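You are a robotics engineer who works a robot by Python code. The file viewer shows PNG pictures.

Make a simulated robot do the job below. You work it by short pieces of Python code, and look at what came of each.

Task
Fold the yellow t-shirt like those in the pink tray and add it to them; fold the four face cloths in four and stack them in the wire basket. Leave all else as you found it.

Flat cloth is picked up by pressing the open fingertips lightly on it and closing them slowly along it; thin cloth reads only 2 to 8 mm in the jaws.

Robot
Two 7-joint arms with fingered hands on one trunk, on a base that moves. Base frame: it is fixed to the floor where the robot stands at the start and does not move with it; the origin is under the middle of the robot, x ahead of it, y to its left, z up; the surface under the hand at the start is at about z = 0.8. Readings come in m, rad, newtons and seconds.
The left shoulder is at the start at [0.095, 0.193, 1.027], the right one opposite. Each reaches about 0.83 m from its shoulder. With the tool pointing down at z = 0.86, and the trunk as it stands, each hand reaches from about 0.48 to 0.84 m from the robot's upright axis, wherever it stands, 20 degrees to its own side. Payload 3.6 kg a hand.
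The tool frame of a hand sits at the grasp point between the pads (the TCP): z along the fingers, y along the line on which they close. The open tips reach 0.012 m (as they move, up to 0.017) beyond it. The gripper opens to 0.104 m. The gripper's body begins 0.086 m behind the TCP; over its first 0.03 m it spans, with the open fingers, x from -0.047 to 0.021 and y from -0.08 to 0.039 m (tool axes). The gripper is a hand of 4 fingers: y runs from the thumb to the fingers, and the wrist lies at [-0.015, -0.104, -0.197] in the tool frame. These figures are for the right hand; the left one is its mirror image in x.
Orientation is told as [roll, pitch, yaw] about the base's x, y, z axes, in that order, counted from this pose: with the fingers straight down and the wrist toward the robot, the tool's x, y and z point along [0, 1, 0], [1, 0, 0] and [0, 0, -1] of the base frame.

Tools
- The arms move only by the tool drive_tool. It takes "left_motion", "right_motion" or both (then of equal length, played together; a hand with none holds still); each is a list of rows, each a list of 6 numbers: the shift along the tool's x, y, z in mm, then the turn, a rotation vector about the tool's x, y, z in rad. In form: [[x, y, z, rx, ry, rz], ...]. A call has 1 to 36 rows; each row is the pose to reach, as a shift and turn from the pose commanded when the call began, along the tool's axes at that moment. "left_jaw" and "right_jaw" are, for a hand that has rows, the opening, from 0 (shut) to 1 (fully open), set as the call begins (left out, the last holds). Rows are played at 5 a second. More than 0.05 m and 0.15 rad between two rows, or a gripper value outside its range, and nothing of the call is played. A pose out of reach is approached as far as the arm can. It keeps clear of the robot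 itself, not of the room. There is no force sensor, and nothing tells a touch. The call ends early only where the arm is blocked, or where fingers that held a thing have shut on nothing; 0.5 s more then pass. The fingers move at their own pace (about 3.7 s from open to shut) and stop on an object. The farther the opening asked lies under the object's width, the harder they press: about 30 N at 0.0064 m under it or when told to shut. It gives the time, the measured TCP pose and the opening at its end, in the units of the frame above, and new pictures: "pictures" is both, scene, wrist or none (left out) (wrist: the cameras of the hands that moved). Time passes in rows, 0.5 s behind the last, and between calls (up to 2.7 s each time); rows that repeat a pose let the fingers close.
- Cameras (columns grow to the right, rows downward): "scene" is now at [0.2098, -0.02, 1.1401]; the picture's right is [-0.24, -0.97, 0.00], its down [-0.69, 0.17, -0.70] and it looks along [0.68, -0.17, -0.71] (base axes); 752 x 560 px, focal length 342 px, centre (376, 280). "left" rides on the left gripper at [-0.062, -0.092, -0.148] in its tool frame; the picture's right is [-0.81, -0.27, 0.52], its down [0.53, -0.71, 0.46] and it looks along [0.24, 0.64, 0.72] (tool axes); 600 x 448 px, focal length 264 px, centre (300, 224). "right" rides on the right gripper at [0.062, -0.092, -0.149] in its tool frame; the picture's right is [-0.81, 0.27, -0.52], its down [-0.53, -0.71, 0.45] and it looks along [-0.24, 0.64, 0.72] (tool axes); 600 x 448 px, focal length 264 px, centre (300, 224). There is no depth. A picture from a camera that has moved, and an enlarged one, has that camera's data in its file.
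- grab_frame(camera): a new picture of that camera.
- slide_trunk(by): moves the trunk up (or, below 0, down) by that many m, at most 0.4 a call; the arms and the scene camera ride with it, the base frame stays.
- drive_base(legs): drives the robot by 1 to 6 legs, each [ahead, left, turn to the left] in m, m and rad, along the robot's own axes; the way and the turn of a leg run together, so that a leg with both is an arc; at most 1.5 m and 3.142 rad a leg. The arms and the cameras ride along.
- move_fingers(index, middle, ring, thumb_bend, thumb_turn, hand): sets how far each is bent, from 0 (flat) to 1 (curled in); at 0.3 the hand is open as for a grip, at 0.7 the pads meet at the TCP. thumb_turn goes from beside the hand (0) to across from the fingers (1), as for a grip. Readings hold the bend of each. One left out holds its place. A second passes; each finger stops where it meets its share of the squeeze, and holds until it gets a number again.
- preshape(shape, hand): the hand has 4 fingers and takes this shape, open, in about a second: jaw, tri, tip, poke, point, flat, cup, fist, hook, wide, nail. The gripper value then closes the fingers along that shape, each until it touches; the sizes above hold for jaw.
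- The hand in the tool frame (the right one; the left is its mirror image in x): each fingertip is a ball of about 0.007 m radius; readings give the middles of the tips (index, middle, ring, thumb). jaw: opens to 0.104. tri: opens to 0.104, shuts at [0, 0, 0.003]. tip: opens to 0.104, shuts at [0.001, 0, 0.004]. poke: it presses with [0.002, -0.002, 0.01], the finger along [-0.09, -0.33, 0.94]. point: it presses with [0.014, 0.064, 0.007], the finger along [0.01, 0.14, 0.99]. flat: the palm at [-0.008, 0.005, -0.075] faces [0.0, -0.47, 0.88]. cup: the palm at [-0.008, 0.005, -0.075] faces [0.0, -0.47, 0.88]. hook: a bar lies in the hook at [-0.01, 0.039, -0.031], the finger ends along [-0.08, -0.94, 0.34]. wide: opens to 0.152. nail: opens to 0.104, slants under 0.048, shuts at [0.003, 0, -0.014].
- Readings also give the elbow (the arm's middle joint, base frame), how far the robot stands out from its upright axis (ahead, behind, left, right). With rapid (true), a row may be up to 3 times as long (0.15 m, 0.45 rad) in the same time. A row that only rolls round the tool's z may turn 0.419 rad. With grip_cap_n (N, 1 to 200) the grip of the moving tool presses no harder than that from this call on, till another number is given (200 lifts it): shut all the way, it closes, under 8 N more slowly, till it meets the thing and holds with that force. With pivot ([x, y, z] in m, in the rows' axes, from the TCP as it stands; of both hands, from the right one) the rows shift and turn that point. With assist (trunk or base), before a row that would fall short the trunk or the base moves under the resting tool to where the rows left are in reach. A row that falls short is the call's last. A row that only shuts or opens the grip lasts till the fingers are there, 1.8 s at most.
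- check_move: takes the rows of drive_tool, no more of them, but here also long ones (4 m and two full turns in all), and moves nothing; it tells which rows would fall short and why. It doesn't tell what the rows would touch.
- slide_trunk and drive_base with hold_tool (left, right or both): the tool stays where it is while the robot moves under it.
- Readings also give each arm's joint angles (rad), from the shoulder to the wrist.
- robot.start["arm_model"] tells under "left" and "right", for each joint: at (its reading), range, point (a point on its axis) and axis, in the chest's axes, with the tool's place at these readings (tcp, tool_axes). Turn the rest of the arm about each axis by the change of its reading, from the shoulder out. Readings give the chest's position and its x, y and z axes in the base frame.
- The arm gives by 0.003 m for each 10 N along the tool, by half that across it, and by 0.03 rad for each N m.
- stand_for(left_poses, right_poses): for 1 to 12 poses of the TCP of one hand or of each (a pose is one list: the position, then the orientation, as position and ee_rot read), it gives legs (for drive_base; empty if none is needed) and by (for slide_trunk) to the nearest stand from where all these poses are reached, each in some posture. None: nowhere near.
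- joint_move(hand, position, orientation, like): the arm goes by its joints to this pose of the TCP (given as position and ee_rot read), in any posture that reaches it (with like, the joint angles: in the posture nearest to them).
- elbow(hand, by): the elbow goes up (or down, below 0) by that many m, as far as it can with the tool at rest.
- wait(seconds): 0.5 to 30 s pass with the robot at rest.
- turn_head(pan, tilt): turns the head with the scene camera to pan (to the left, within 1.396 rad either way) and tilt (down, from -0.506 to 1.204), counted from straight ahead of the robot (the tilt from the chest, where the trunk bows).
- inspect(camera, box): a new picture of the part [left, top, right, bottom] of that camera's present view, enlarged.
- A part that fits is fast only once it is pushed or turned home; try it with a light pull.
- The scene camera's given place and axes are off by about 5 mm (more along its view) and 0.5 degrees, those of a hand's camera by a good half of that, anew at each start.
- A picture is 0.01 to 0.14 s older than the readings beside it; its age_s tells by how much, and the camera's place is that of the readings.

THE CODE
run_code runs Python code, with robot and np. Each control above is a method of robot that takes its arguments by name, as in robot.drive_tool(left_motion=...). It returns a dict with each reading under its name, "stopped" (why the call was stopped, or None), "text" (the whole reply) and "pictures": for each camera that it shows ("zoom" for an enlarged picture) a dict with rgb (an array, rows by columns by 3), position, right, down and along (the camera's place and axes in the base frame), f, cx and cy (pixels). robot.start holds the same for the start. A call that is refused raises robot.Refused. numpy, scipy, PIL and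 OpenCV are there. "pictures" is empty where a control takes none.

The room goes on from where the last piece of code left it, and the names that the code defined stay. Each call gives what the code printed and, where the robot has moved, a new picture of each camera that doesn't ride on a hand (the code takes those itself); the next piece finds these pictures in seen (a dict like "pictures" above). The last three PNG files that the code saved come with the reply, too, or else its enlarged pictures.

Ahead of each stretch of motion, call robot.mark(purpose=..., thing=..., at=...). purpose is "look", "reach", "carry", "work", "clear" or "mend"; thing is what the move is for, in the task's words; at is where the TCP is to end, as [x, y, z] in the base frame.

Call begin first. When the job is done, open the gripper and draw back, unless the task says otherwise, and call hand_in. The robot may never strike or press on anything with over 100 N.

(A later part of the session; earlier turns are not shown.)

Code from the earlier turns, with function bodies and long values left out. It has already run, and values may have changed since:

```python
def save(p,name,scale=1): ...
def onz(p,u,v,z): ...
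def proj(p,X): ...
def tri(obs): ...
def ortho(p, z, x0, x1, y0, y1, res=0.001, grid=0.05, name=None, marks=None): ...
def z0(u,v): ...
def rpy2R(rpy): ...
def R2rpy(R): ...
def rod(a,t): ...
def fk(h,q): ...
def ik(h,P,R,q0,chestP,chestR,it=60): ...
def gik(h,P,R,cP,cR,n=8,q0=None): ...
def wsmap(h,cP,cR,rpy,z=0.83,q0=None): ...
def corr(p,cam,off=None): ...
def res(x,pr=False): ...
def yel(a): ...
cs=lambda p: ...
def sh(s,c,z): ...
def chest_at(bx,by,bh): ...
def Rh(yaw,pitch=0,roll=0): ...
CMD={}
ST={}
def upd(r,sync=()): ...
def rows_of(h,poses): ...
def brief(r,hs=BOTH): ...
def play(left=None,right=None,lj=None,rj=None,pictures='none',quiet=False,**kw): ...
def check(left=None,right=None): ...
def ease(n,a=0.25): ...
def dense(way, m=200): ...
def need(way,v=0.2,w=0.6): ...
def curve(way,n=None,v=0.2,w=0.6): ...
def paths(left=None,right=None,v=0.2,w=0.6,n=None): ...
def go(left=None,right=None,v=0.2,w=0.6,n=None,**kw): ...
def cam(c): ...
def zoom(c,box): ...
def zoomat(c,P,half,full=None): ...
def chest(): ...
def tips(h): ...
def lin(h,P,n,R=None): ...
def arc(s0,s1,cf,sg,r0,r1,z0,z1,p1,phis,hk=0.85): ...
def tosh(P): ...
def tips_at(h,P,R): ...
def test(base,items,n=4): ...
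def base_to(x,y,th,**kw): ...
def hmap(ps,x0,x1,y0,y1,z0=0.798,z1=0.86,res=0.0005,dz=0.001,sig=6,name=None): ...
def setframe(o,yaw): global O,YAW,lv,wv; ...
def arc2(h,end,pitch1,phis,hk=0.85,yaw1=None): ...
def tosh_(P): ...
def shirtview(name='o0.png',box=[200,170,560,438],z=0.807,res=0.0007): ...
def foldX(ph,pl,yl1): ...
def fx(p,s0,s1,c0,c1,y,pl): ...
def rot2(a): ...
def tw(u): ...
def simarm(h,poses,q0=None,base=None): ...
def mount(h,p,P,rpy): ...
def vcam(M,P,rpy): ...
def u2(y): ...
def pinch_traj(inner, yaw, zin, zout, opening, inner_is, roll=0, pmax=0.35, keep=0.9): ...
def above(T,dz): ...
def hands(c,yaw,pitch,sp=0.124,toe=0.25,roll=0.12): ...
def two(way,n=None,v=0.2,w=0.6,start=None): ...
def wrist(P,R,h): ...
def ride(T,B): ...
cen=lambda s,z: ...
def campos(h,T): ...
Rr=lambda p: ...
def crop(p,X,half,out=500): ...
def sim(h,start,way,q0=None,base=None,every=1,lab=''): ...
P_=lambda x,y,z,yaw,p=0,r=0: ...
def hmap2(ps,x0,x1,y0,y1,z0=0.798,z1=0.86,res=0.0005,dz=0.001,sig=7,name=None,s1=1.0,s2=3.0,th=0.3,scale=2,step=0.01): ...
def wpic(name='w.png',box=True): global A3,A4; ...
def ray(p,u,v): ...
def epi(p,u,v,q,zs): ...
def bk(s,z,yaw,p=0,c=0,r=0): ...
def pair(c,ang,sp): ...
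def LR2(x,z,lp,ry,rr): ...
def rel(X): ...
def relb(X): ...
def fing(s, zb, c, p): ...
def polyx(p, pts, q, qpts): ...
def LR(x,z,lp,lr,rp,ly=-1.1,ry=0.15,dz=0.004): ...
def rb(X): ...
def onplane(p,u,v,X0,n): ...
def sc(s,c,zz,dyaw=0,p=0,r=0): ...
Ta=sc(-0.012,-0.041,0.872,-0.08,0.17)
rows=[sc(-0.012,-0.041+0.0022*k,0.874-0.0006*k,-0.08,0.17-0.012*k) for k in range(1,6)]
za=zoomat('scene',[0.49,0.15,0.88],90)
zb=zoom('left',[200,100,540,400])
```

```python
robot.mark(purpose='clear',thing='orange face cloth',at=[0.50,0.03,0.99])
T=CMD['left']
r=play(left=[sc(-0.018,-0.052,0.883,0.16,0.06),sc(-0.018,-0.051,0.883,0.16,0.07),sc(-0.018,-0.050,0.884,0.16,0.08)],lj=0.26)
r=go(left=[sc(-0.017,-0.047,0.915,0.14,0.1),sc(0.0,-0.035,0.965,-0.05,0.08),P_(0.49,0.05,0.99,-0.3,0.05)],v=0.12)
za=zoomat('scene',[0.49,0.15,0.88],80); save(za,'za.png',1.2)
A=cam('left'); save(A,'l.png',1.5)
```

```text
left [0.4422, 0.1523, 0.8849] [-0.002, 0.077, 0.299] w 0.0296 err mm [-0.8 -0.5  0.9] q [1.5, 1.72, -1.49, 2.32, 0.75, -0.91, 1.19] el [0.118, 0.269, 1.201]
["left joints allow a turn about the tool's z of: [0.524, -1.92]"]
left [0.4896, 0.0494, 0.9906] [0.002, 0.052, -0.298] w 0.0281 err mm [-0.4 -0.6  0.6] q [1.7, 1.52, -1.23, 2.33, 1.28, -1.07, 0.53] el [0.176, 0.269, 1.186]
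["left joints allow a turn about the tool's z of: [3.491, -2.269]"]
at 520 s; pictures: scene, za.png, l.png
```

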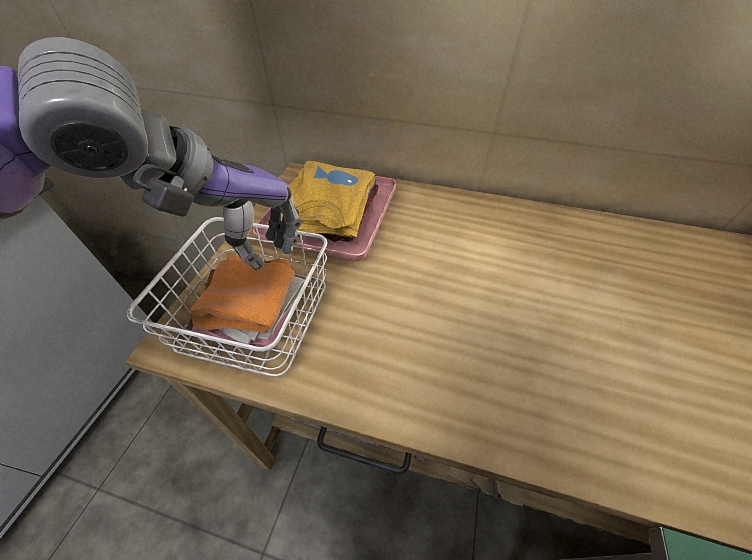

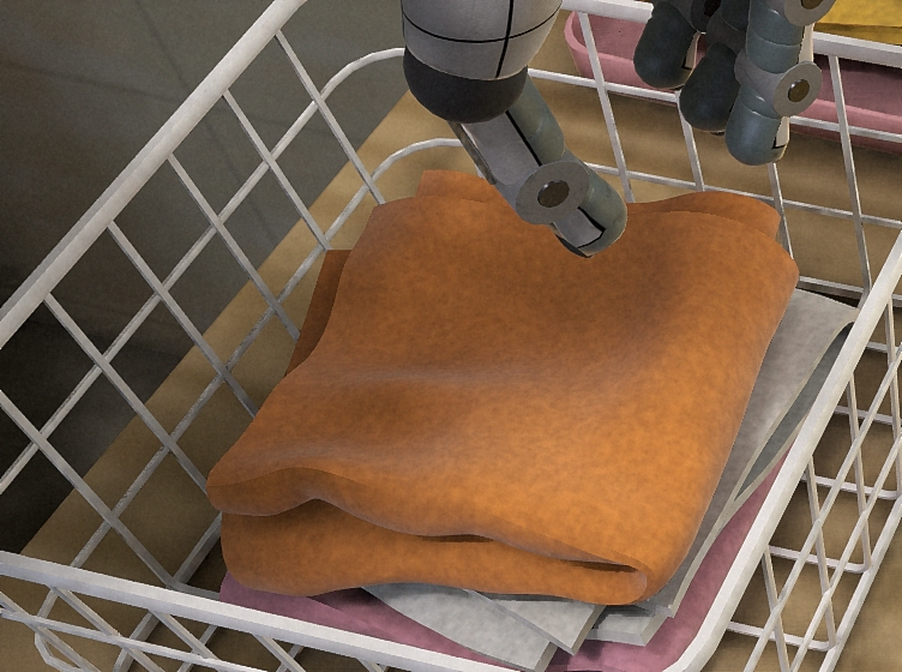

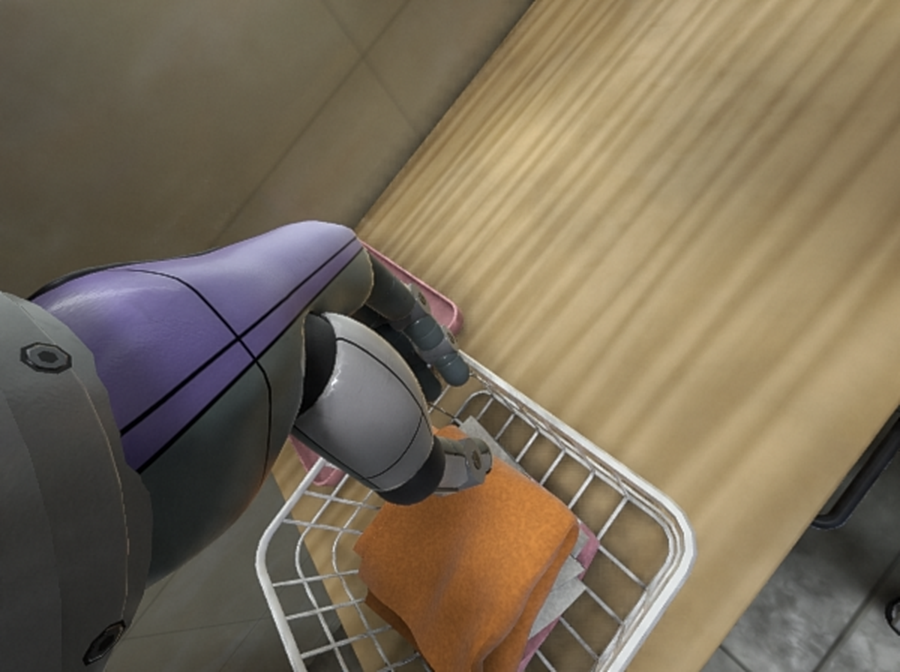

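```python
zb=zoom('left',[215,270,415,448]); save(zb,'zb.png',1.5)
r=robot.turn_head(pan=-0.75,tilt=0.8); upd(r)
zp=zoomat('scene',[0.43,-0.87,0.81],85); save(zp,'zp.png',1.2)
ortho(zp,0.806,0.28,0.60,-1.04,-0.72,res=0.0004,grid=0.04,name='o.png')
```

```text
at 522 s; pictures: scene, zb.png, zp.png, o.png
```

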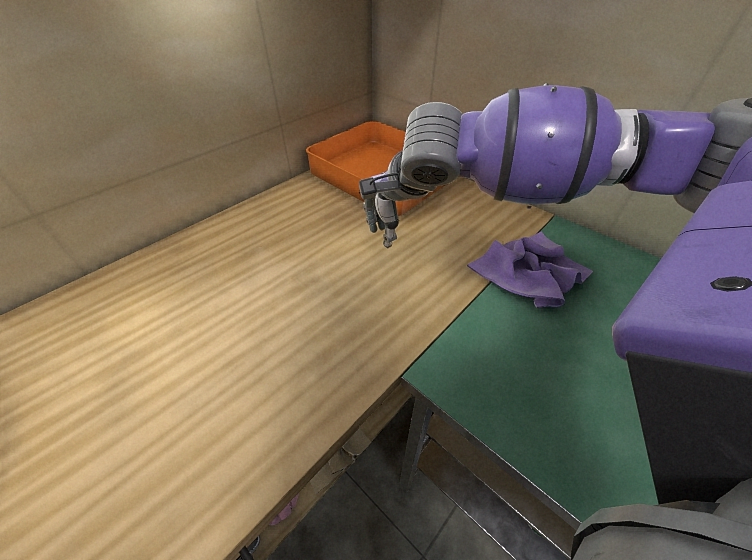

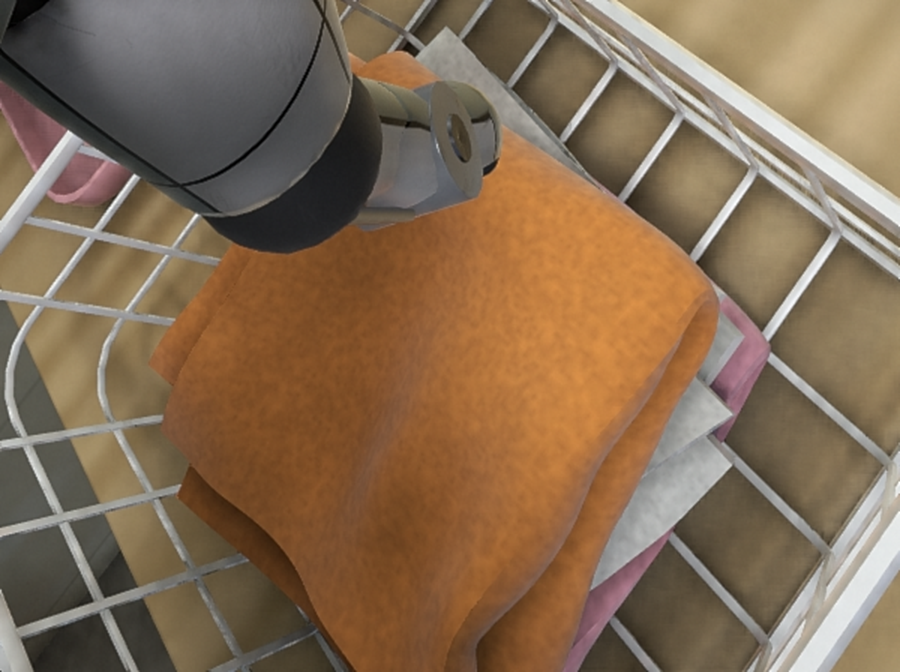

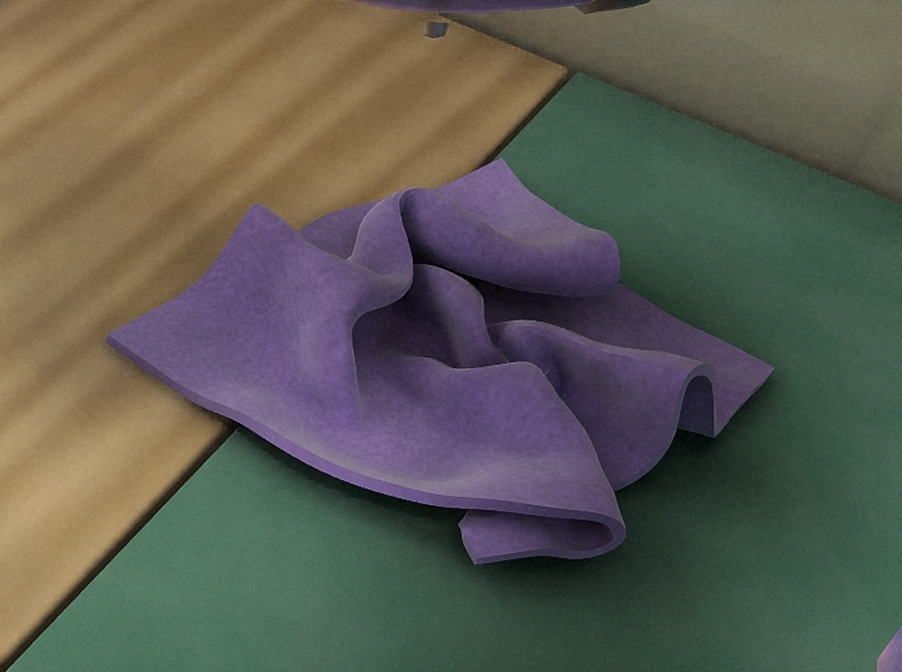

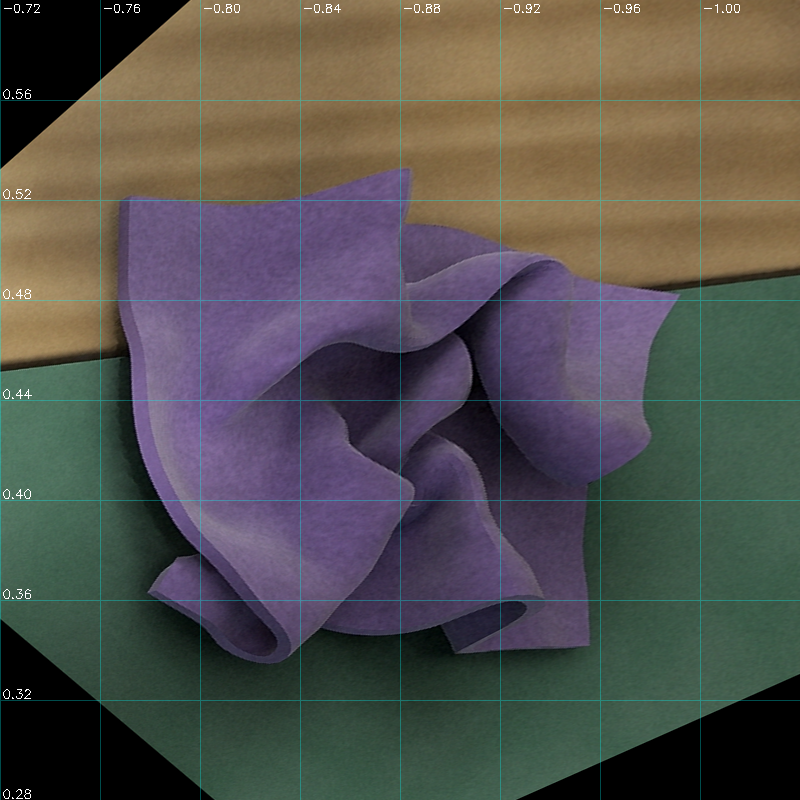

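```python
for nm,a,b in [('L2 FL',(423,171),(150,363)),('L1 FL',(374,207),(162,428)),('bot FL',(327,251),(178,496)),('NR',(648,590),(717,305))]:
    X,e=tri([(za,a[0]/1.2,a[1]/1.2),(zb,b[0]/1.5,b[1]/1.5)]); print(nm,rb(X),e)
TQ=P_(0.494,-0.791,0.8125,-0.1)
dragw=[above(TQ,0.022),P_(0.57,-0.66,0.838,0.0,0.0),P_(0.61,-0.50,0.838,0.2,0),P_(0.655,-0.35,0.838,0.25,0),P_(0.70,-0.26,0.83,0.2,0)]
sim('right',CMD['right'],[above(TQ,0.05),TQ]+dragw,every=3)
print(check(right=[above(TQ,0.05),TQ]+dragw)[:200])
print(ST['stands out'],ST['robot x, y, heading'])
```

```text
L2 FL [-0.055  0.056  0.876] [0.0003, 0.0003]
L1 FL [-0.064  0.041  0.874] [0.0003, 0.0003]
bot FL [-0.078  0.029  0.862] [0.0004, 0.0004]
NR [ 0.074 -0.058  0.863] [0.0006, 0.0006]
 r [ 0.494 -0.791  0.862] [ 0.   0.  -0.1] maxerr 0.0002 q [ 1.19  1.79 -1.36  1.65  1.74 -0.3  -0.04] el [ 0.157 -0.739  1.225] minelz 1.163
 r [ 0.494 -0.791  0.812] [ 0.   0.  -0.1] maxerr 0.0001 q [ 1.15  1.69 -1.44  1.56  1.76 -0.19 -0.08] el [ 0.177 -0.741  1.2  ] minelz 1.200
 r [ 0.494 -0.791  0.834] [ 0.   0.  -0.1] maxerr 0.0000 q [ 1.17  1.74 -1.41  1.61  1.74 -0.24 -0.05] el [ 0.168 -0.741  1.211] minelz 1.200
 r [ 0.57  -0.66   0.838] [0. 0. 0.] maxerr 0.0003 q [ 1.22  1.52 -1.25  1.8   1.   -0.53  0.65] el [ 0.215 -0.736  1.167] minelz 1.167
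 r [ 0.61  -0.5    0.838] [0.  0.  0.2] maxerr 0.0003 q [ 1.31  1.21 -1.22  1.91  0.79 -0.83  0.76] el [ 0.287 -0.704  1.108] minelz 1.108
 r [ 0.655 -0.35   0.838] [0.   0.   0.25] maxerr 0.0005 q [ 1.41  0.77 -1.24  1.78  0.65 -1.08  0.87] el [ 0.377 -0.616  1.057] minelz 1.057
 r [ 0.7  -0.26  0.83] [0.  0.  0.2] maxerr 0.0003 q [ 1.47  0.44 -1.27  1.47  0.57 -1.13  0.92] el [ 0.424 -0.524  1.043] minelz 1.043
check: every row is in reach
right fingertips at the last pose, as now bent (base frame): [[0.721, -0.249, 0.826], [0.725, -0.266, 0.827], [0.728, -0.282, 0.83], [0.677, -0.264, 0.827]]
every row is in reach
right fingertips at the last pose, as now bent (base frame): [[0.721, -0.249, 0.826], [0.725, -0.266, 0.827], [0.728, -0.282, 0.83], [0.677, -0.264, 0.827]]
[0.55, 0.26, 0.57, 0.56] [0.0918, -0.2393, 0.048]
at 522 s; pictures: scene
```

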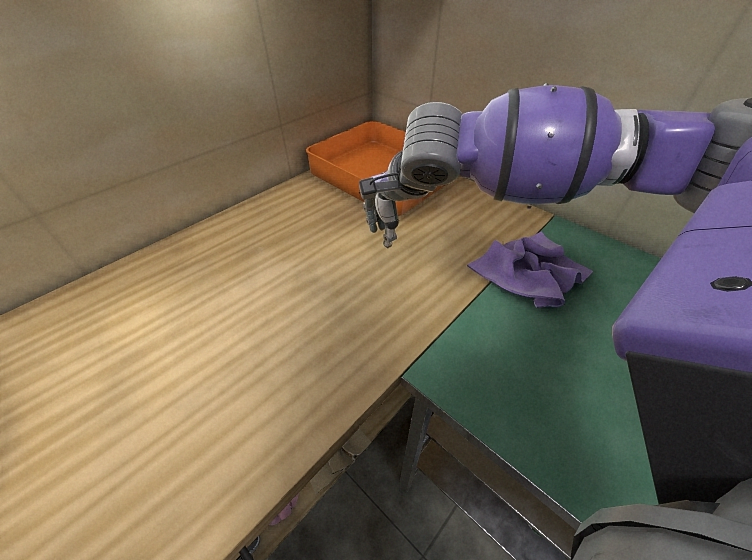

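```python
robot.mark(purpose='reach',thing='purple face cloth',at=[float(v) for v in TQ[0]])
LW=P_(0.62,-0.08,0.95,-1.2,0,0)
r=go(left=[P_(0.55,-0.02,0.985,-0.75,0.02),LW],right=[P_(0.53,-0.72,0.90,-0.18),above(TQ,0.045),above(TQ,0.028)],v=0.16)
zp=zoomat('scene',[0.49,-0.8,0.81],45); save(zp,'zp.png',1.2)
zr=zoomat('right',[0.49,-0.8,0.81],100); save(zr,'zr.png',1.5)
print(np.round(tips('right'),4))
```

```text
left [0.6195, -0.0802, 0.9505] [-0.002, 0.0, -1.199] w 0.0281 err mm [-0.5 -0.2  0.5] q [1.72, 0.85, -1.27, 1.62, 1.71, -1.1, -0.58] el [0.355, 0.182, 1.13]
right [0.4937, -0.7902, 0.8405] [-0.005, 0.002, -0.101] w 0.0324 err mm [-0.3  0.8  0. ] q [1.22, 1.75, -1.43, 1.63, 1.69, -0.26, -0.0] el [0.164, -0.741, 1.212]
["left joints allow a turn about the tool's z of: [2.443, -3.316]", "right joints allow a turn about the tool's z of: [0.0, 0.0]"]
[[ 0.5158 -0.7867  0.8356]
 [ 0.5154 -0.8029  0.838 ]
 [ 0.5141 -0.819   0.8399]
 [ 0.4709 -0.7883  0.837 ]]
at 525 s; pictures: scene, zp.png, zr.png
```

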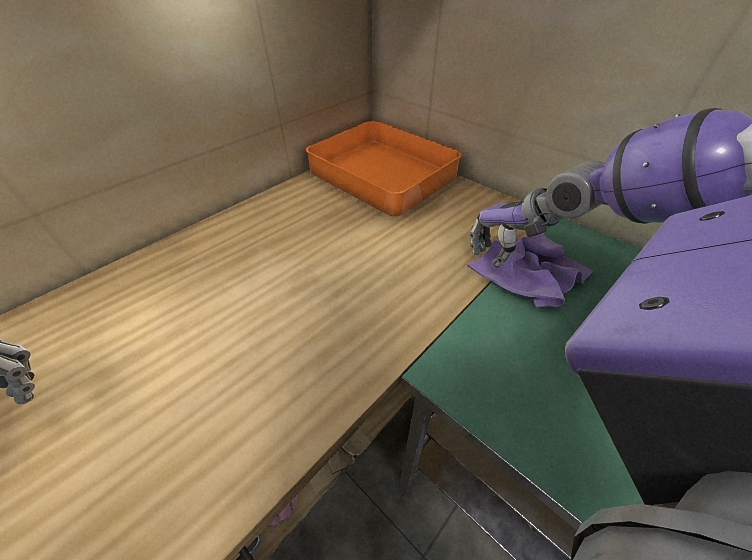

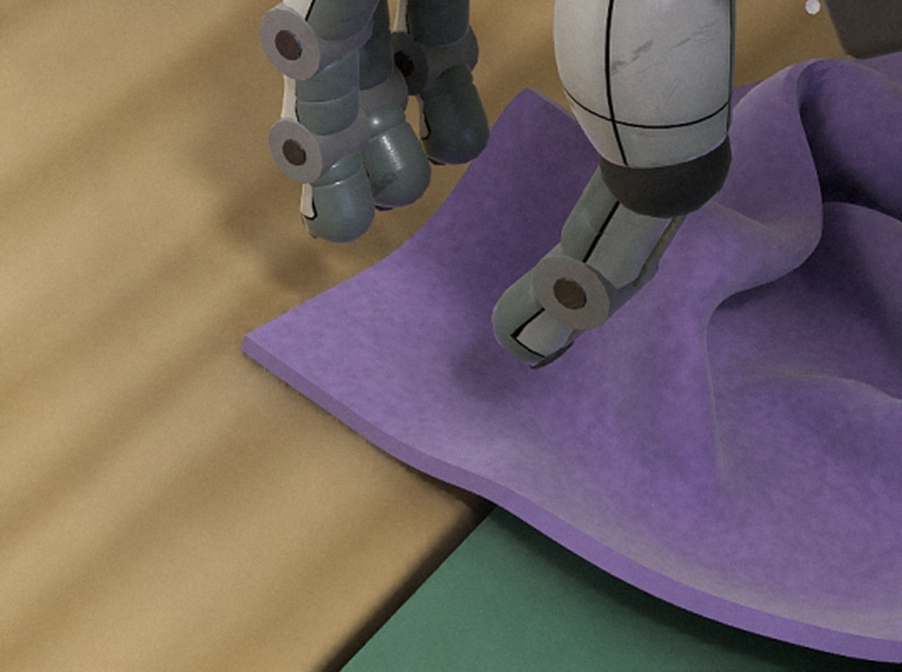

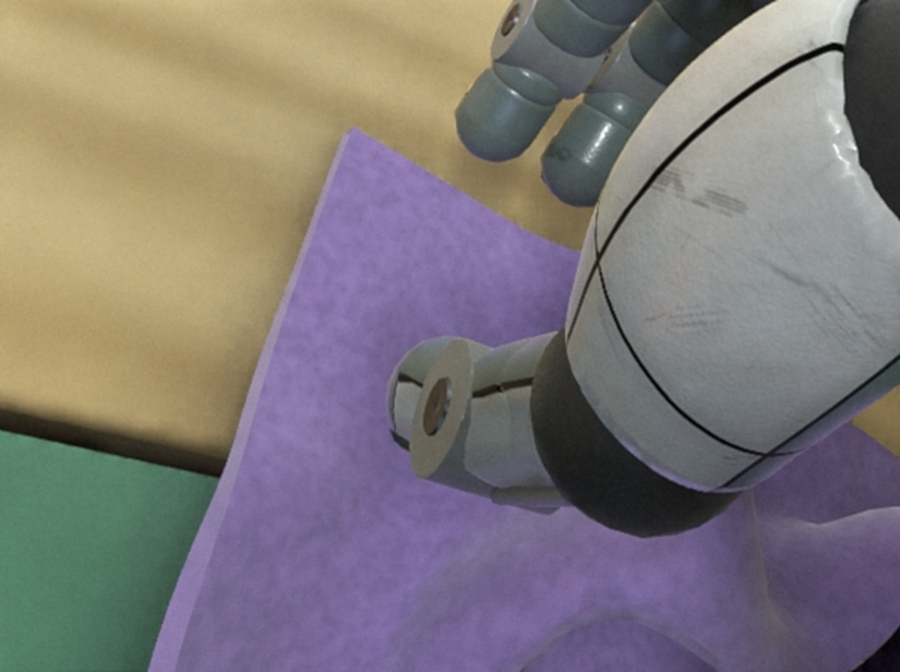

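```python
print(tri([(zp,247/1.2,334/1.2),(zr,353/1.5,128/1.5)]))
for u,v in [(353,128),(450,187),(520,225),(575,249),(295,285),(245,430)]:
    print(np.round(onz(zr,u/1.5,v/1.5,0.8055),4))
```

```text
(array([ 0.52179312, -0.77312067,  0.80511606]), [0.0005, 0.0005])
[ 0.521  -0.7729  0.8055]
[ 0.5187 -0.7943  0.8055]
[ 0.5179 -0.8102  0.8055]
[ 0.5184 -0.8229  0.8055]
[ 0.4893 -0.7719  0.8055]
[ 0.465  -0.7716  0.8055]
at 525 s; pictures: none, as the robot has not moved
```

```python
TQ=P_(0.493,-0.793,0.8125,-0.1)
r=go(right=[above(TQ,0.008),TQ],v=0.06)
robot.mark(purpose='carry',thing='purple face cloth',at=[0.70,-0.26,0.83])
r=play(right=[TQ]*3,rj=0,grip_cap_n=30)
r=go(right=[P_(0.497,-0.788,0.828,-0.1),P_(0.51,-0.765,0.838,-0.08)],v=0.08)
print(ST['right_fingertips'])
zp=zoomat('scene',[0.46,-0.83,0.81],80); save(zp,'zp.png',1.2)
```

```text
right [0.4932, -0.7921, 0.8145] [-0.005, 0.0, -0.103] w 0.0324 err mm [0.2 0.9 2. ] q [1.2, 1.7, -1.47, 1.57, 1.73, -0.2, -0.05] el [0.175, -0.741, 1.2]
["right joints allow a turn about the tool's z of: [0.0, 0.0]"]
right [0.493, -0.7928, 0.8147] [-0.007, 0.0, -0.103] w 0.0 err mm [0.  0.2 2.2] q [1.2, 1.7, -1.47, 1.57, 1.72, -0.2, -0.04] el [0.175, -0.741, 1.2]
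["right joints allow a turn about the tool's z of: [0.0, 0.0]"]
right [0.5102, -0.7647, 0.8389] [-0.003, 0.0, -0.082] w 0.0 err mm [0.2 0.3 0.9] q [1.19, 1.72, -1.37, 1.67, 1.46, -0.29, 0.23] el [0.173, -0.741, 1.206]
["right joints allow a turn about the tool's z of: [0.0, 0.0]"]
[[0.0065, 0.0044, 0.0049], [-0.01, 0.0031, 0.0043], [-0.0276, -0.0001, 0.0008], [0.0012, -0.0095, 0.0035]]
at 530 s; pictures: scene, zp.png
```

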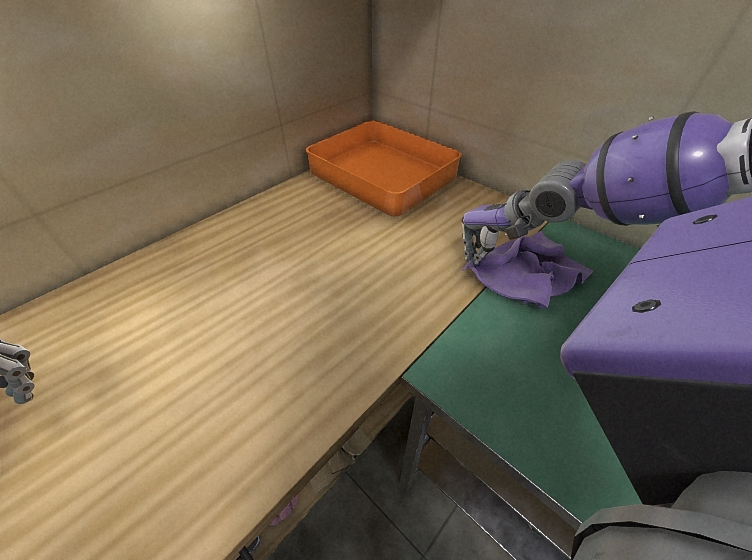

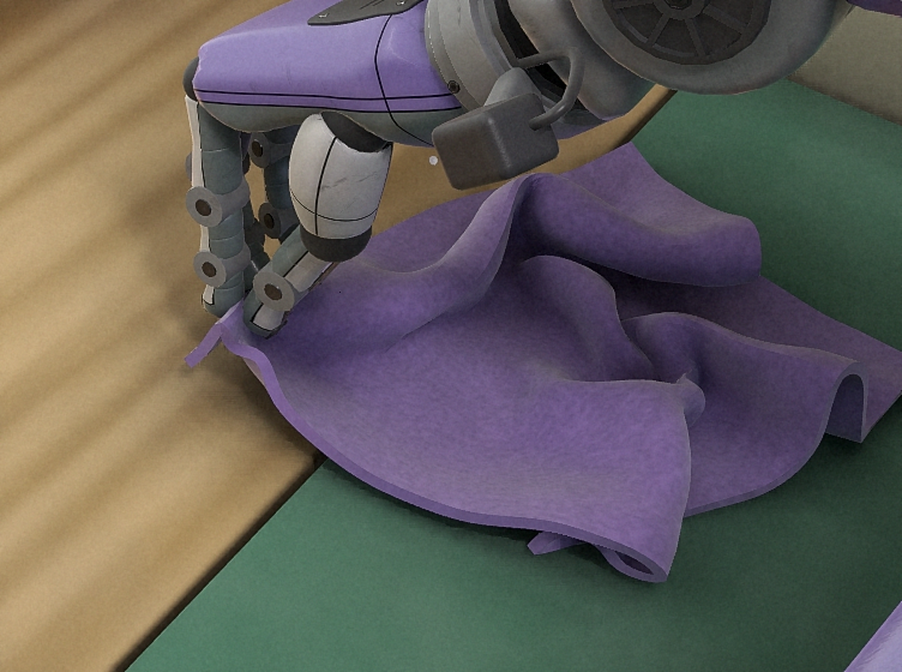

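```python
r=go(right=[P_(0.565,-0.67,0.838,0.0,0.0),P_(0.605,-0.52,0.838,0.15,0),P_(0.645,-0.38,0.838,0.22,0)],v=0.18)
r=robot.turn_head(pan=-0.35,tilt=0.85); upd(r)
p=cam('scene')
ortho(p,0.806,0.38,0.82,-0.80,-0.24,res=0.0006,name='o.png')
wpic(box=False)
```

```text
right [0.6454, -0.3787, 0.8383] [0.003, -0.003, 0.216] w 0.0 err mm [0.4 1.3 0.3] q [1.42, 0.87, -1.28, 1.83, 0.66, -1.04, 0.91] el [0.363, -0.638, 1.07]
["right joints allow a turn about the tool's z of: [2.618, -2.443]"]
at 534 s; pictures: scene, o.png, w.png
```

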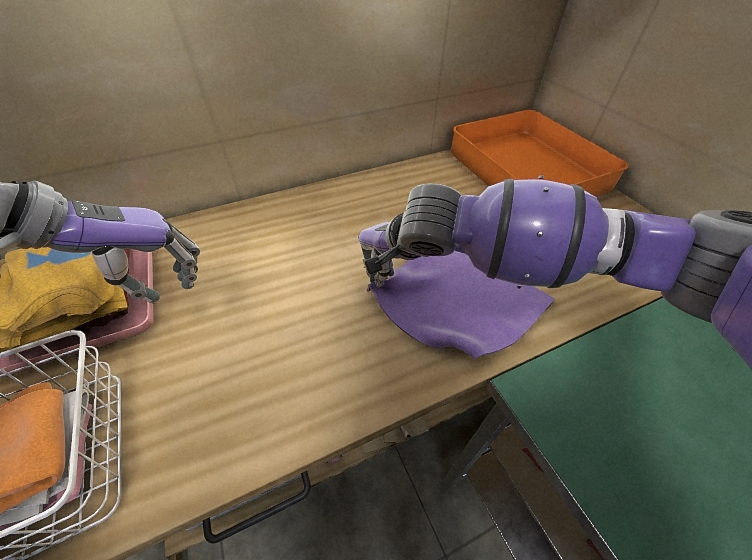

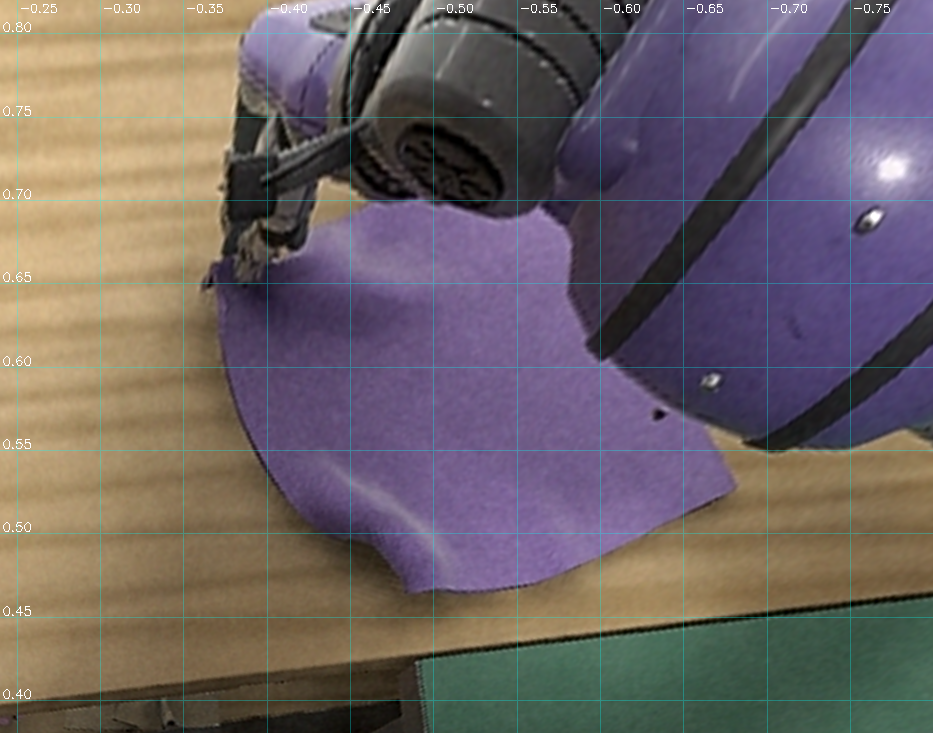

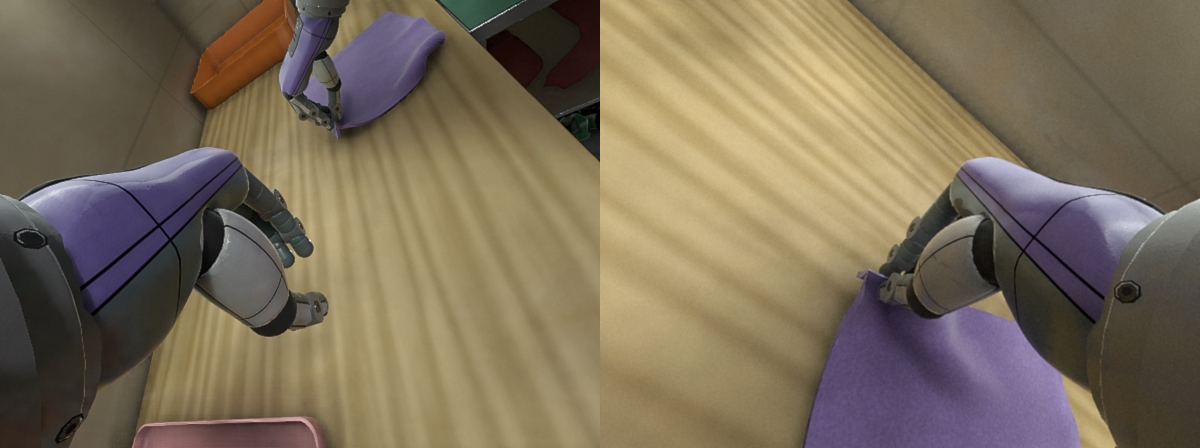

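```python
TE=P_(0.68,-0.19,0.819,0.22,0)
r=go(right=[P_(0.662,-0.28,0.836,0.24,0),P_(0.676,-0.21,0.828,0.23,0),TE],v=0.16)
robot.mark(purpose='clear',thing='purple face cloth',at=[0.73,-0.40,0.90])
r=play(right=[TE]*3,rj=0.27)
r=go(right=[P_(0.682,-0.195,0.86,0.22),P_(0.70,-0.28,0.895,0.25),P_(0.735,-0.40,0.90,0.3)],v=0.16)
p=cam('scene')
ortho(p,0.806,0.40,0.86,-0.56,-0.10,res=0.0006,name='o.png')
wpic(box=False)
```

```text
right [0.6805, -0.1896, 0.8194] [-0.004, 0.005, 0.218] w 0.0 err mm [0.5 0.4 0.4] q [1.5, 0.28, -1.36, 1.41, 0.52, -1.17, 1.03] el [0.436, -0.475, 1.041]
["right joints allow a turn about the tool's z of: [0.698, -1.571]"]
right [0.6803, -0.1899, 0.8194] [-0.004, 0.004, 0.218] w 0.0277 err mm [0.3 0.1 0.4] q [1.5, 0.28, -1.36, 1.41, 0.52, -1.17, 1.03] el [0.436, -0.475, 1.04]
["right joints allow a turn about the tool's z of: [0.698, -1.571]"]
right [0.7349, -0.3998, 0.9006] [0.004, 0.002, 0.3] w 0.0277 err mm [-0.1  0.2  0.6] q [1.6, 0.75, -1.2, 1.47, 0.98, -1.02, 0.48] el [0.402, -0.61, 1.097]
["right joints allow a turn about the tool's z of: [2.094, -1.222]"]
at 540 s; pictures: scene, o.png, w.png
```

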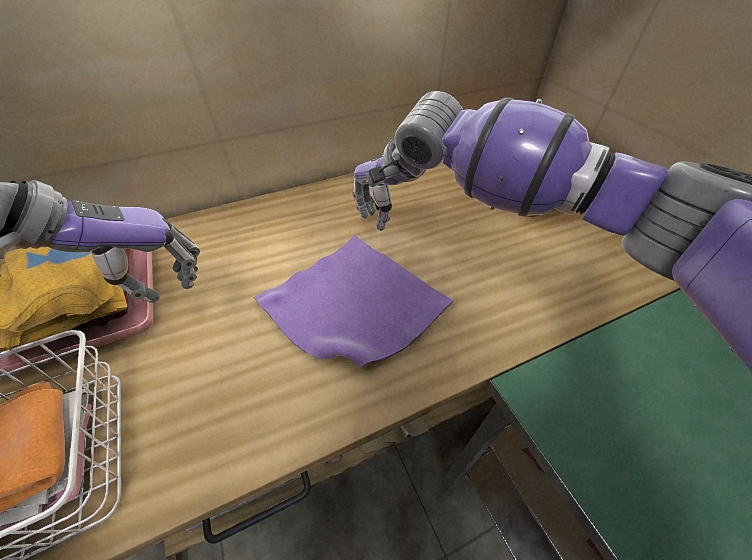

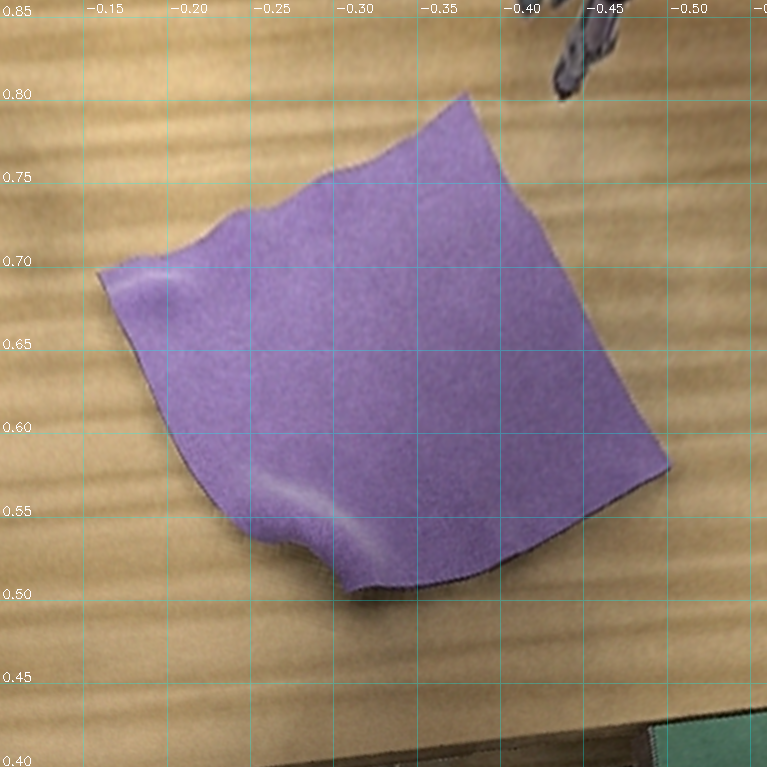

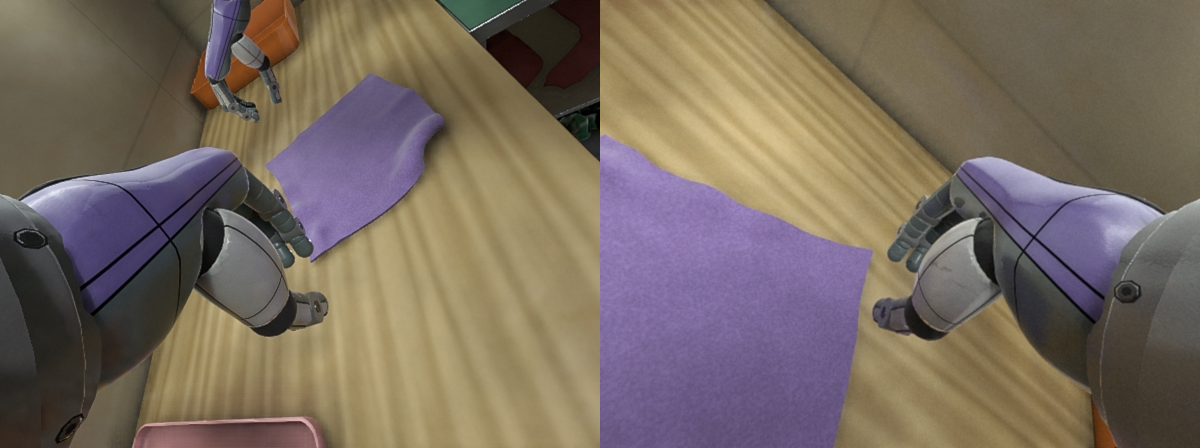

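```python
z1=zoomat('scene',[0.685,-0.18,0.806],32); save(z1,'z1.png',1)
z2=zoomat('scene',[0.785,-0.37,0.806],32); save(z2,'z2.png',1)
zl=zoomat('left',[0.685,-0.18,0.806],45); zr=zoomat('right',[0.785,-0.37,0.806],70)
from PIL import Image
a=np.hstack([np.array(z1['rgb']),np.array(z2['rgb'])]); Image.fromarray(a.astype('uint8')).save('a.png')
b=np.hstack([np.array(zl['rgb']),np.array(zr['rgb'])]); Image.fromarray(b.astype('uint8')).save('b.png')
ortho(z1,0.806,0.63,0.75,-0.26,-0.14,res=0.0002,grid=0.02,name='o1.png')
```

```text
at 540 s; pictures: a.png, b.png, o1.png
```

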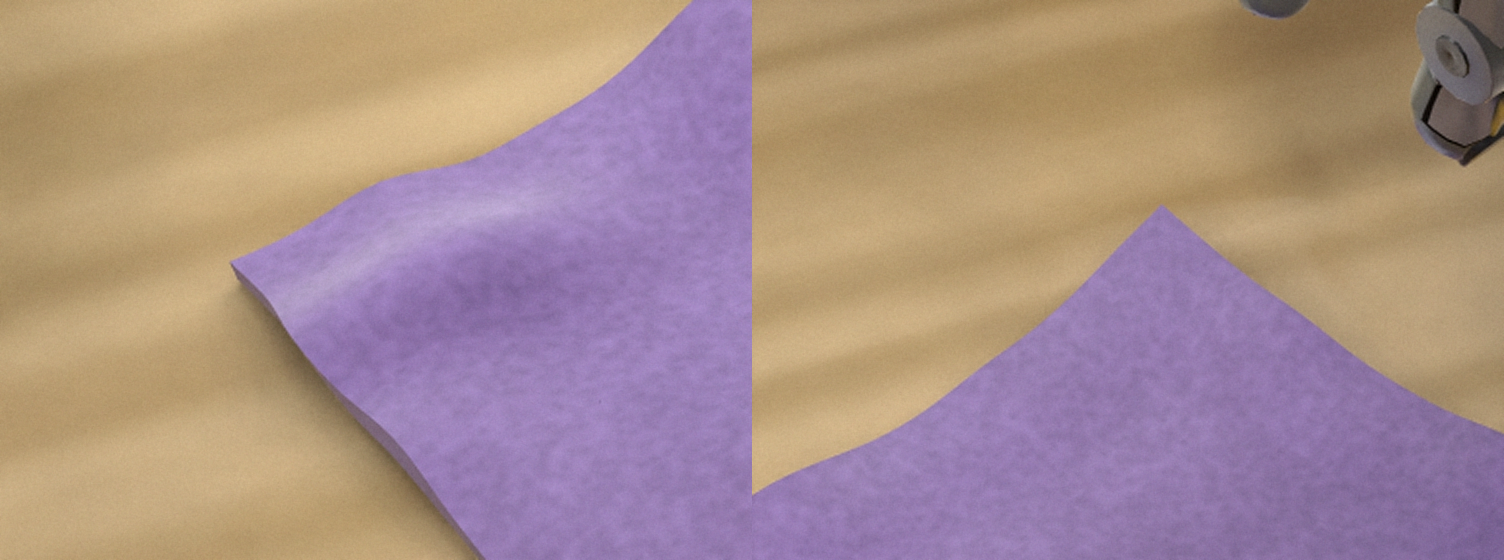

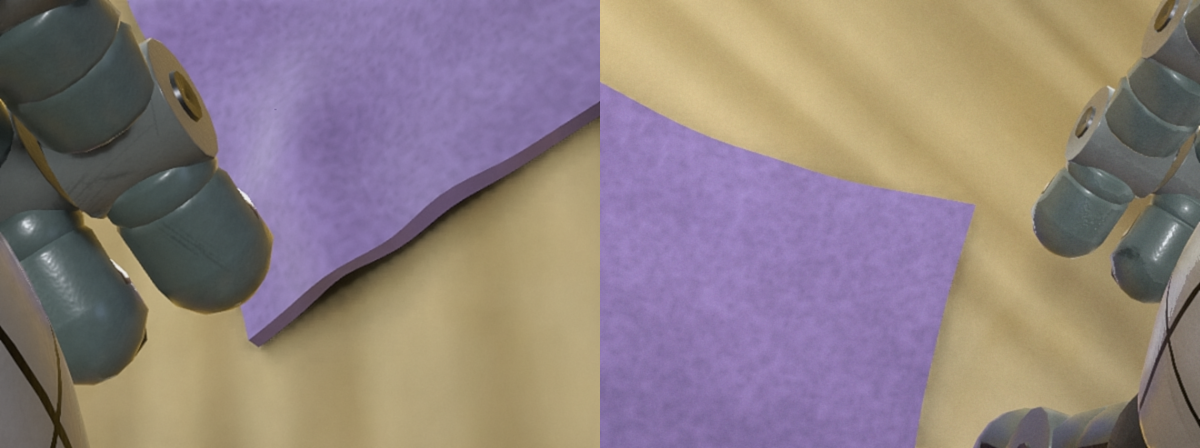

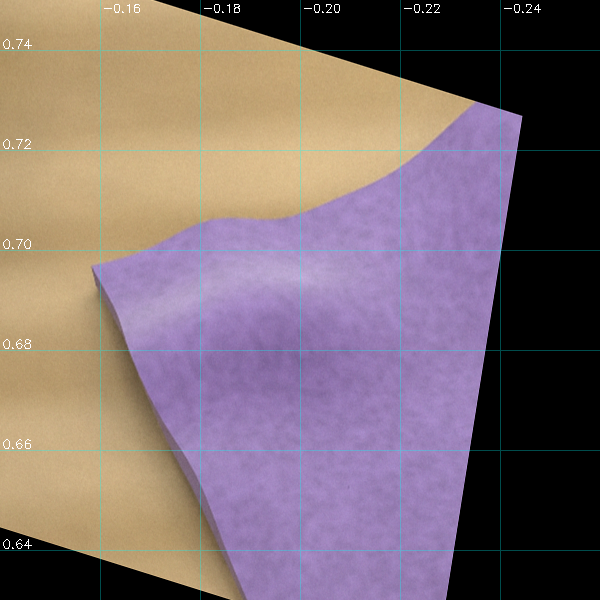

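```python
Q1,e1=tri([(z1,230,262),(zl,249,338)]); Q2,e2=tri([(z2,1163-752,205),(zr,375,205)])
print(Q1,e1,Q2,e2)
print('left edge',[np.round(onz(zl,u,v,0.807),4) for u,v in [(330,277),(400,232),(500,165)]])
print('far edge R',[np.round(onz(zr,u,v,0.8055),4) for u,v in [(375,205),(300,193),(240,180),(120,140)]])
print('right edge R',[np.round(onz(zr,u,v,0.8055),4) for u,v in [(350,285),(328,370),(316,445)]])
for x,zz in [(0.705,1.047),(0.542,0.915)]:
    try:
        o=LR(x,zz,-0.3,0.45,-0.35); print([(np.round(T[0],3)) for T in o])
    except Exception as ex: print(ex)
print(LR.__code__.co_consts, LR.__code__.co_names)
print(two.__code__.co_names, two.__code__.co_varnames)
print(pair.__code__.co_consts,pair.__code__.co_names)
```

```text
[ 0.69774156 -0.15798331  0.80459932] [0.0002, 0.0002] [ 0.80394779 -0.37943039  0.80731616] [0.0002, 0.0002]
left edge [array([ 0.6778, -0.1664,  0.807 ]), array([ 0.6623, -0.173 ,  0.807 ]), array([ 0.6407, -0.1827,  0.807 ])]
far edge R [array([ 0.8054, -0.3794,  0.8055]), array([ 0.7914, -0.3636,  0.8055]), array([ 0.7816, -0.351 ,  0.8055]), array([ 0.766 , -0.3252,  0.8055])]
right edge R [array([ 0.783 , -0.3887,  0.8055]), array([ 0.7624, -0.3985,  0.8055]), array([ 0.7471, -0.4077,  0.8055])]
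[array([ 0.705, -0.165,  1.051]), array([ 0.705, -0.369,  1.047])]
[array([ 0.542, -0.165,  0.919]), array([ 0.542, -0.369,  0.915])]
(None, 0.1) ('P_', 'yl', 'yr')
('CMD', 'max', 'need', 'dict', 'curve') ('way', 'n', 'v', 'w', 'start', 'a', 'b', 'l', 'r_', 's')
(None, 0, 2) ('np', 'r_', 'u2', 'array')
at 540 s; pictures: none, as the robot has not moved
```

```python
from scipy.spatial.transform import Rotation as Rot
R00=Rh(0)
def ypr(R):
    # inverse of Rh by a small search
    from scipy.optimize import least_squares
    best=None
    for y0 in (-1.5,0,1.5):
        s=least_squares(lambda a:Rot.from_matrix(Rh(*a).T@R).as_rotvec(),[y0,0,0])
        if best is None or s.cost<best.cost-1e-9: best=s
    return np.round(best.x,2)
def ispose(T): return isinstance(T,(tuple,list)) and len(T)==2 and isinstance(T[0],np.ndarray) and T[0].shape==(3,) and isinstance(T[1],np.ndarray) and T[1].shape==(3,3)
for k,v in list(globals().items()):
    if isinstance(v,list) and 0<len(v)<14 and all(isinstance(e,(tuple,list)) and len(e)==2 and ispose(e[0]) and ispose(e[1]) for e in v):
        print(k)
        for e in v: print('   ',np.round(e[0][0],3),ypr(e[0][1]),'|',np.round(e[1][0],3),ypr(e[1][1]))
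```

```text
at 540 s; pictures: none, as the robot has not moved
```

```python
for k,v in list(globals().items()):
    if isinstance(v,list) and 0<len(v)<12 and all(ispose(e) for e in v):
        if any(e[0][2]>1.0 and e[0][1]<-0.1 for e in v):
            print(k)
            for e in v: print('   ',np.round(e[0],3),ypr(e[1]))
    elif isinstance(v,dict) and 'left' in v and 'right' in v and isinstance(v['left'],list) and len(v['left'])>0 and ispose(v['left'][0]):
        print('dict',k,len(v['left']))
        for a,b in list(zip(v['left'],v['right']))[::3]: print('   ',np.round(a[0],3),ypr(a[1]),'|',np.round(b[0],3),ypr(b[1]))
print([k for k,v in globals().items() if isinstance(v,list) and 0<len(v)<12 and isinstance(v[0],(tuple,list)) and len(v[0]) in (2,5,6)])
```

```text
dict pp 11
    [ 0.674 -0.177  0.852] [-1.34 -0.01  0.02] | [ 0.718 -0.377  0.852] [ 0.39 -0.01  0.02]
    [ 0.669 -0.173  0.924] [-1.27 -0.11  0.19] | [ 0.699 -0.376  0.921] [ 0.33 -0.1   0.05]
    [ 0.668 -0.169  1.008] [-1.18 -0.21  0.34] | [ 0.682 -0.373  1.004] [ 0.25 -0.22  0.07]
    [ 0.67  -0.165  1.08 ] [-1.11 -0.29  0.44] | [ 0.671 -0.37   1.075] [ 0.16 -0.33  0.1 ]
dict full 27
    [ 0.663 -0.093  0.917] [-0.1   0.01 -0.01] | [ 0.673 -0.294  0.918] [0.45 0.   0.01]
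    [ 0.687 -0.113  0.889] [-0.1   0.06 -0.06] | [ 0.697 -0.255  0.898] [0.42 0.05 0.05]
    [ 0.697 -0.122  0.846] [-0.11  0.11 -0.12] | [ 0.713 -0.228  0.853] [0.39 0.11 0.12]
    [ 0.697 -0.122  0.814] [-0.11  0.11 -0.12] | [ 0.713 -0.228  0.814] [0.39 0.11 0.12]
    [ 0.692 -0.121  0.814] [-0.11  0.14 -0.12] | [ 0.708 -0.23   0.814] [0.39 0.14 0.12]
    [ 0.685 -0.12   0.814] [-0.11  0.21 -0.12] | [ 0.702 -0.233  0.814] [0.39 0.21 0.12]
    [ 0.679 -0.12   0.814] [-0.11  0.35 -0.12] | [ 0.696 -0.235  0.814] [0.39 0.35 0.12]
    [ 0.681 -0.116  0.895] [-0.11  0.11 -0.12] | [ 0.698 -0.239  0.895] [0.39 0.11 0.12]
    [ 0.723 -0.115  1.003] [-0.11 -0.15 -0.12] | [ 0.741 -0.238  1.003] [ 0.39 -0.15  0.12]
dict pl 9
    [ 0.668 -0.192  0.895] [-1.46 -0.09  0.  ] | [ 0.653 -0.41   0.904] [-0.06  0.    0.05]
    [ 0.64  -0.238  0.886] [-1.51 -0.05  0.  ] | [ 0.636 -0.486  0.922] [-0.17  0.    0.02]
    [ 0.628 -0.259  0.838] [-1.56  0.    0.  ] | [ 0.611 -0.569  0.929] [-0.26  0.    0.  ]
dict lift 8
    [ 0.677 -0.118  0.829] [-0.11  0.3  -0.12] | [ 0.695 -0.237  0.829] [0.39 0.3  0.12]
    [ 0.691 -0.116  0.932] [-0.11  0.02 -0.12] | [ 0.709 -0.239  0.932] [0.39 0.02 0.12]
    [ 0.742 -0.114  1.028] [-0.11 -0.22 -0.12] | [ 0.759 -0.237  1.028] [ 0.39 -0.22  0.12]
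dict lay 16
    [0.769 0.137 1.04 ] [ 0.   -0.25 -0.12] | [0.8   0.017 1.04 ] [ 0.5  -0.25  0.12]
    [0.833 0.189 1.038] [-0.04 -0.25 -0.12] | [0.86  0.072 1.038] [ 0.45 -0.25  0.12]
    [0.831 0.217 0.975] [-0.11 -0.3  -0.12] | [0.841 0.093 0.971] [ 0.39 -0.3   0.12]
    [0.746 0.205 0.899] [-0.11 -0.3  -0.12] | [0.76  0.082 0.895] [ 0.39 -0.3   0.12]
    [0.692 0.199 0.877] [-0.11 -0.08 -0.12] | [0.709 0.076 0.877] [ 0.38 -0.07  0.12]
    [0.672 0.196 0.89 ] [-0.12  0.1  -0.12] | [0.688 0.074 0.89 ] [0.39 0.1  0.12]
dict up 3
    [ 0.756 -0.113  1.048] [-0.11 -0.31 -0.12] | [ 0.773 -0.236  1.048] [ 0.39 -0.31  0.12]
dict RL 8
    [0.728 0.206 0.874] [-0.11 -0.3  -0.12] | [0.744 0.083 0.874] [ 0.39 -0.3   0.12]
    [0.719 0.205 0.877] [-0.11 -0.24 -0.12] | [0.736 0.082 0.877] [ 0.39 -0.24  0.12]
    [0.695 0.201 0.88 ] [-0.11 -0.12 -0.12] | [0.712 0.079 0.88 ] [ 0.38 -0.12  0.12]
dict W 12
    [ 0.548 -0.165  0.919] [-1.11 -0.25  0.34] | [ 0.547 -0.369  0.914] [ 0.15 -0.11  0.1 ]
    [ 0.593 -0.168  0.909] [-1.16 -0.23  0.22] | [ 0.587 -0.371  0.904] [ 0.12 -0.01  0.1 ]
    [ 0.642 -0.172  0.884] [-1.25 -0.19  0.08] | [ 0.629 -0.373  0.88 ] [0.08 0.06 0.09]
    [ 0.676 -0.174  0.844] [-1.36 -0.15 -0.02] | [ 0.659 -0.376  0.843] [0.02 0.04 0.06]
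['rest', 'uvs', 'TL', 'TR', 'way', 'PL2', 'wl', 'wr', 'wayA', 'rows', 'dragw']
at 540 s; pictures: none, as the robot has not moved
```

```python
TL=P_(0.6885,-0.1893,0.8125,-1.16); TR=P_(0.7679,-0.3748,0.8125,0.416)
hangL,hangR=LR(0.67,1.085,-0.3,0.45,-0.35)
midL=P_(0.675,-0.177,0.93,-1.14,-0.11,0.19); midR=P_(0.715,-0.373,0.927,0.33,-0.1,0.05)
print(check(left=[above(TL,0.03),TL,midL,hangL],right=[above(TR,0.03),TR,midR,hangR])[:60])
robot.mark(purpose='reach',thing='purple face cloth',at=[float(v) for v in TL[0]])
r=go(left=[P_(0.675,-0.17,0.875,-1.17),above(TL,0.022)],right=[P_(0.762,-0.38,0.865,0.39),above(TR,0.022)],v=0.14)
zl=zoomat('left',[0.69,-0.185,0.806],75); zr=zoomat('right',[0.775,-0.372,0.806],75)
import cv2
ims=[]
for h,p in (('left',zl),('right',zr)):
    im=np.ascontiguousarray(np.array(p['rgb']).astype('uint8'))
    for t in tips(h):
        u,v=proj(p,np.r_[t[:2],0.8055])[:2]; cv2.circle(im,(int(u),int(v)),6,(255,0,0),2)
    ims.append(im)
Image.fromarray(np.hstack(ims)).save('b.png')
```

```text
check: every row is in reach
left fingertips at the last pose, as now bent (base frame): [[0.676, -0.186, 1.09], [0.689, -0.177, 1.097], [0.699, -0.169, 1.107], [0.662, -0.147, 1.081]]
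right fingertips at the last pose, as now bent (base frame): [[0.69, -0.359, 1.089], [0.693, -0.376, 1.087], [0.695, -0.393, 1.09], [0.651, -0.371, 1.075]]
every row is in reach
left fingertips at the last pose, as n
left [0.6877, -0.1893, 0.8351] [-0.002, -0.004, -1.159] w 0.0281 err mm [-0.8  0.   0.6] q [1.61, 0.4, -1.34, 1.12, 1.58, -0.91, -0.66] el [0.417, 0.064, 1.075]
right [0.7679, -0.3743, 0.8348] [0.002, 0.003, 0.414] w 0.0277 err mm [0.  0.5 0.3] q [1.55, 0.56, -1.21, 1.13, 1.05, -0.84, 0.19] el [0.423, -0.559, 1.071]
["left joints allow a turn about the tool's z of: [0.524, -2.618]", "right joints allow a turn about the tool's z of: [1.571, -0.698]"]
at 542 s; pictures: scene, b.png
```

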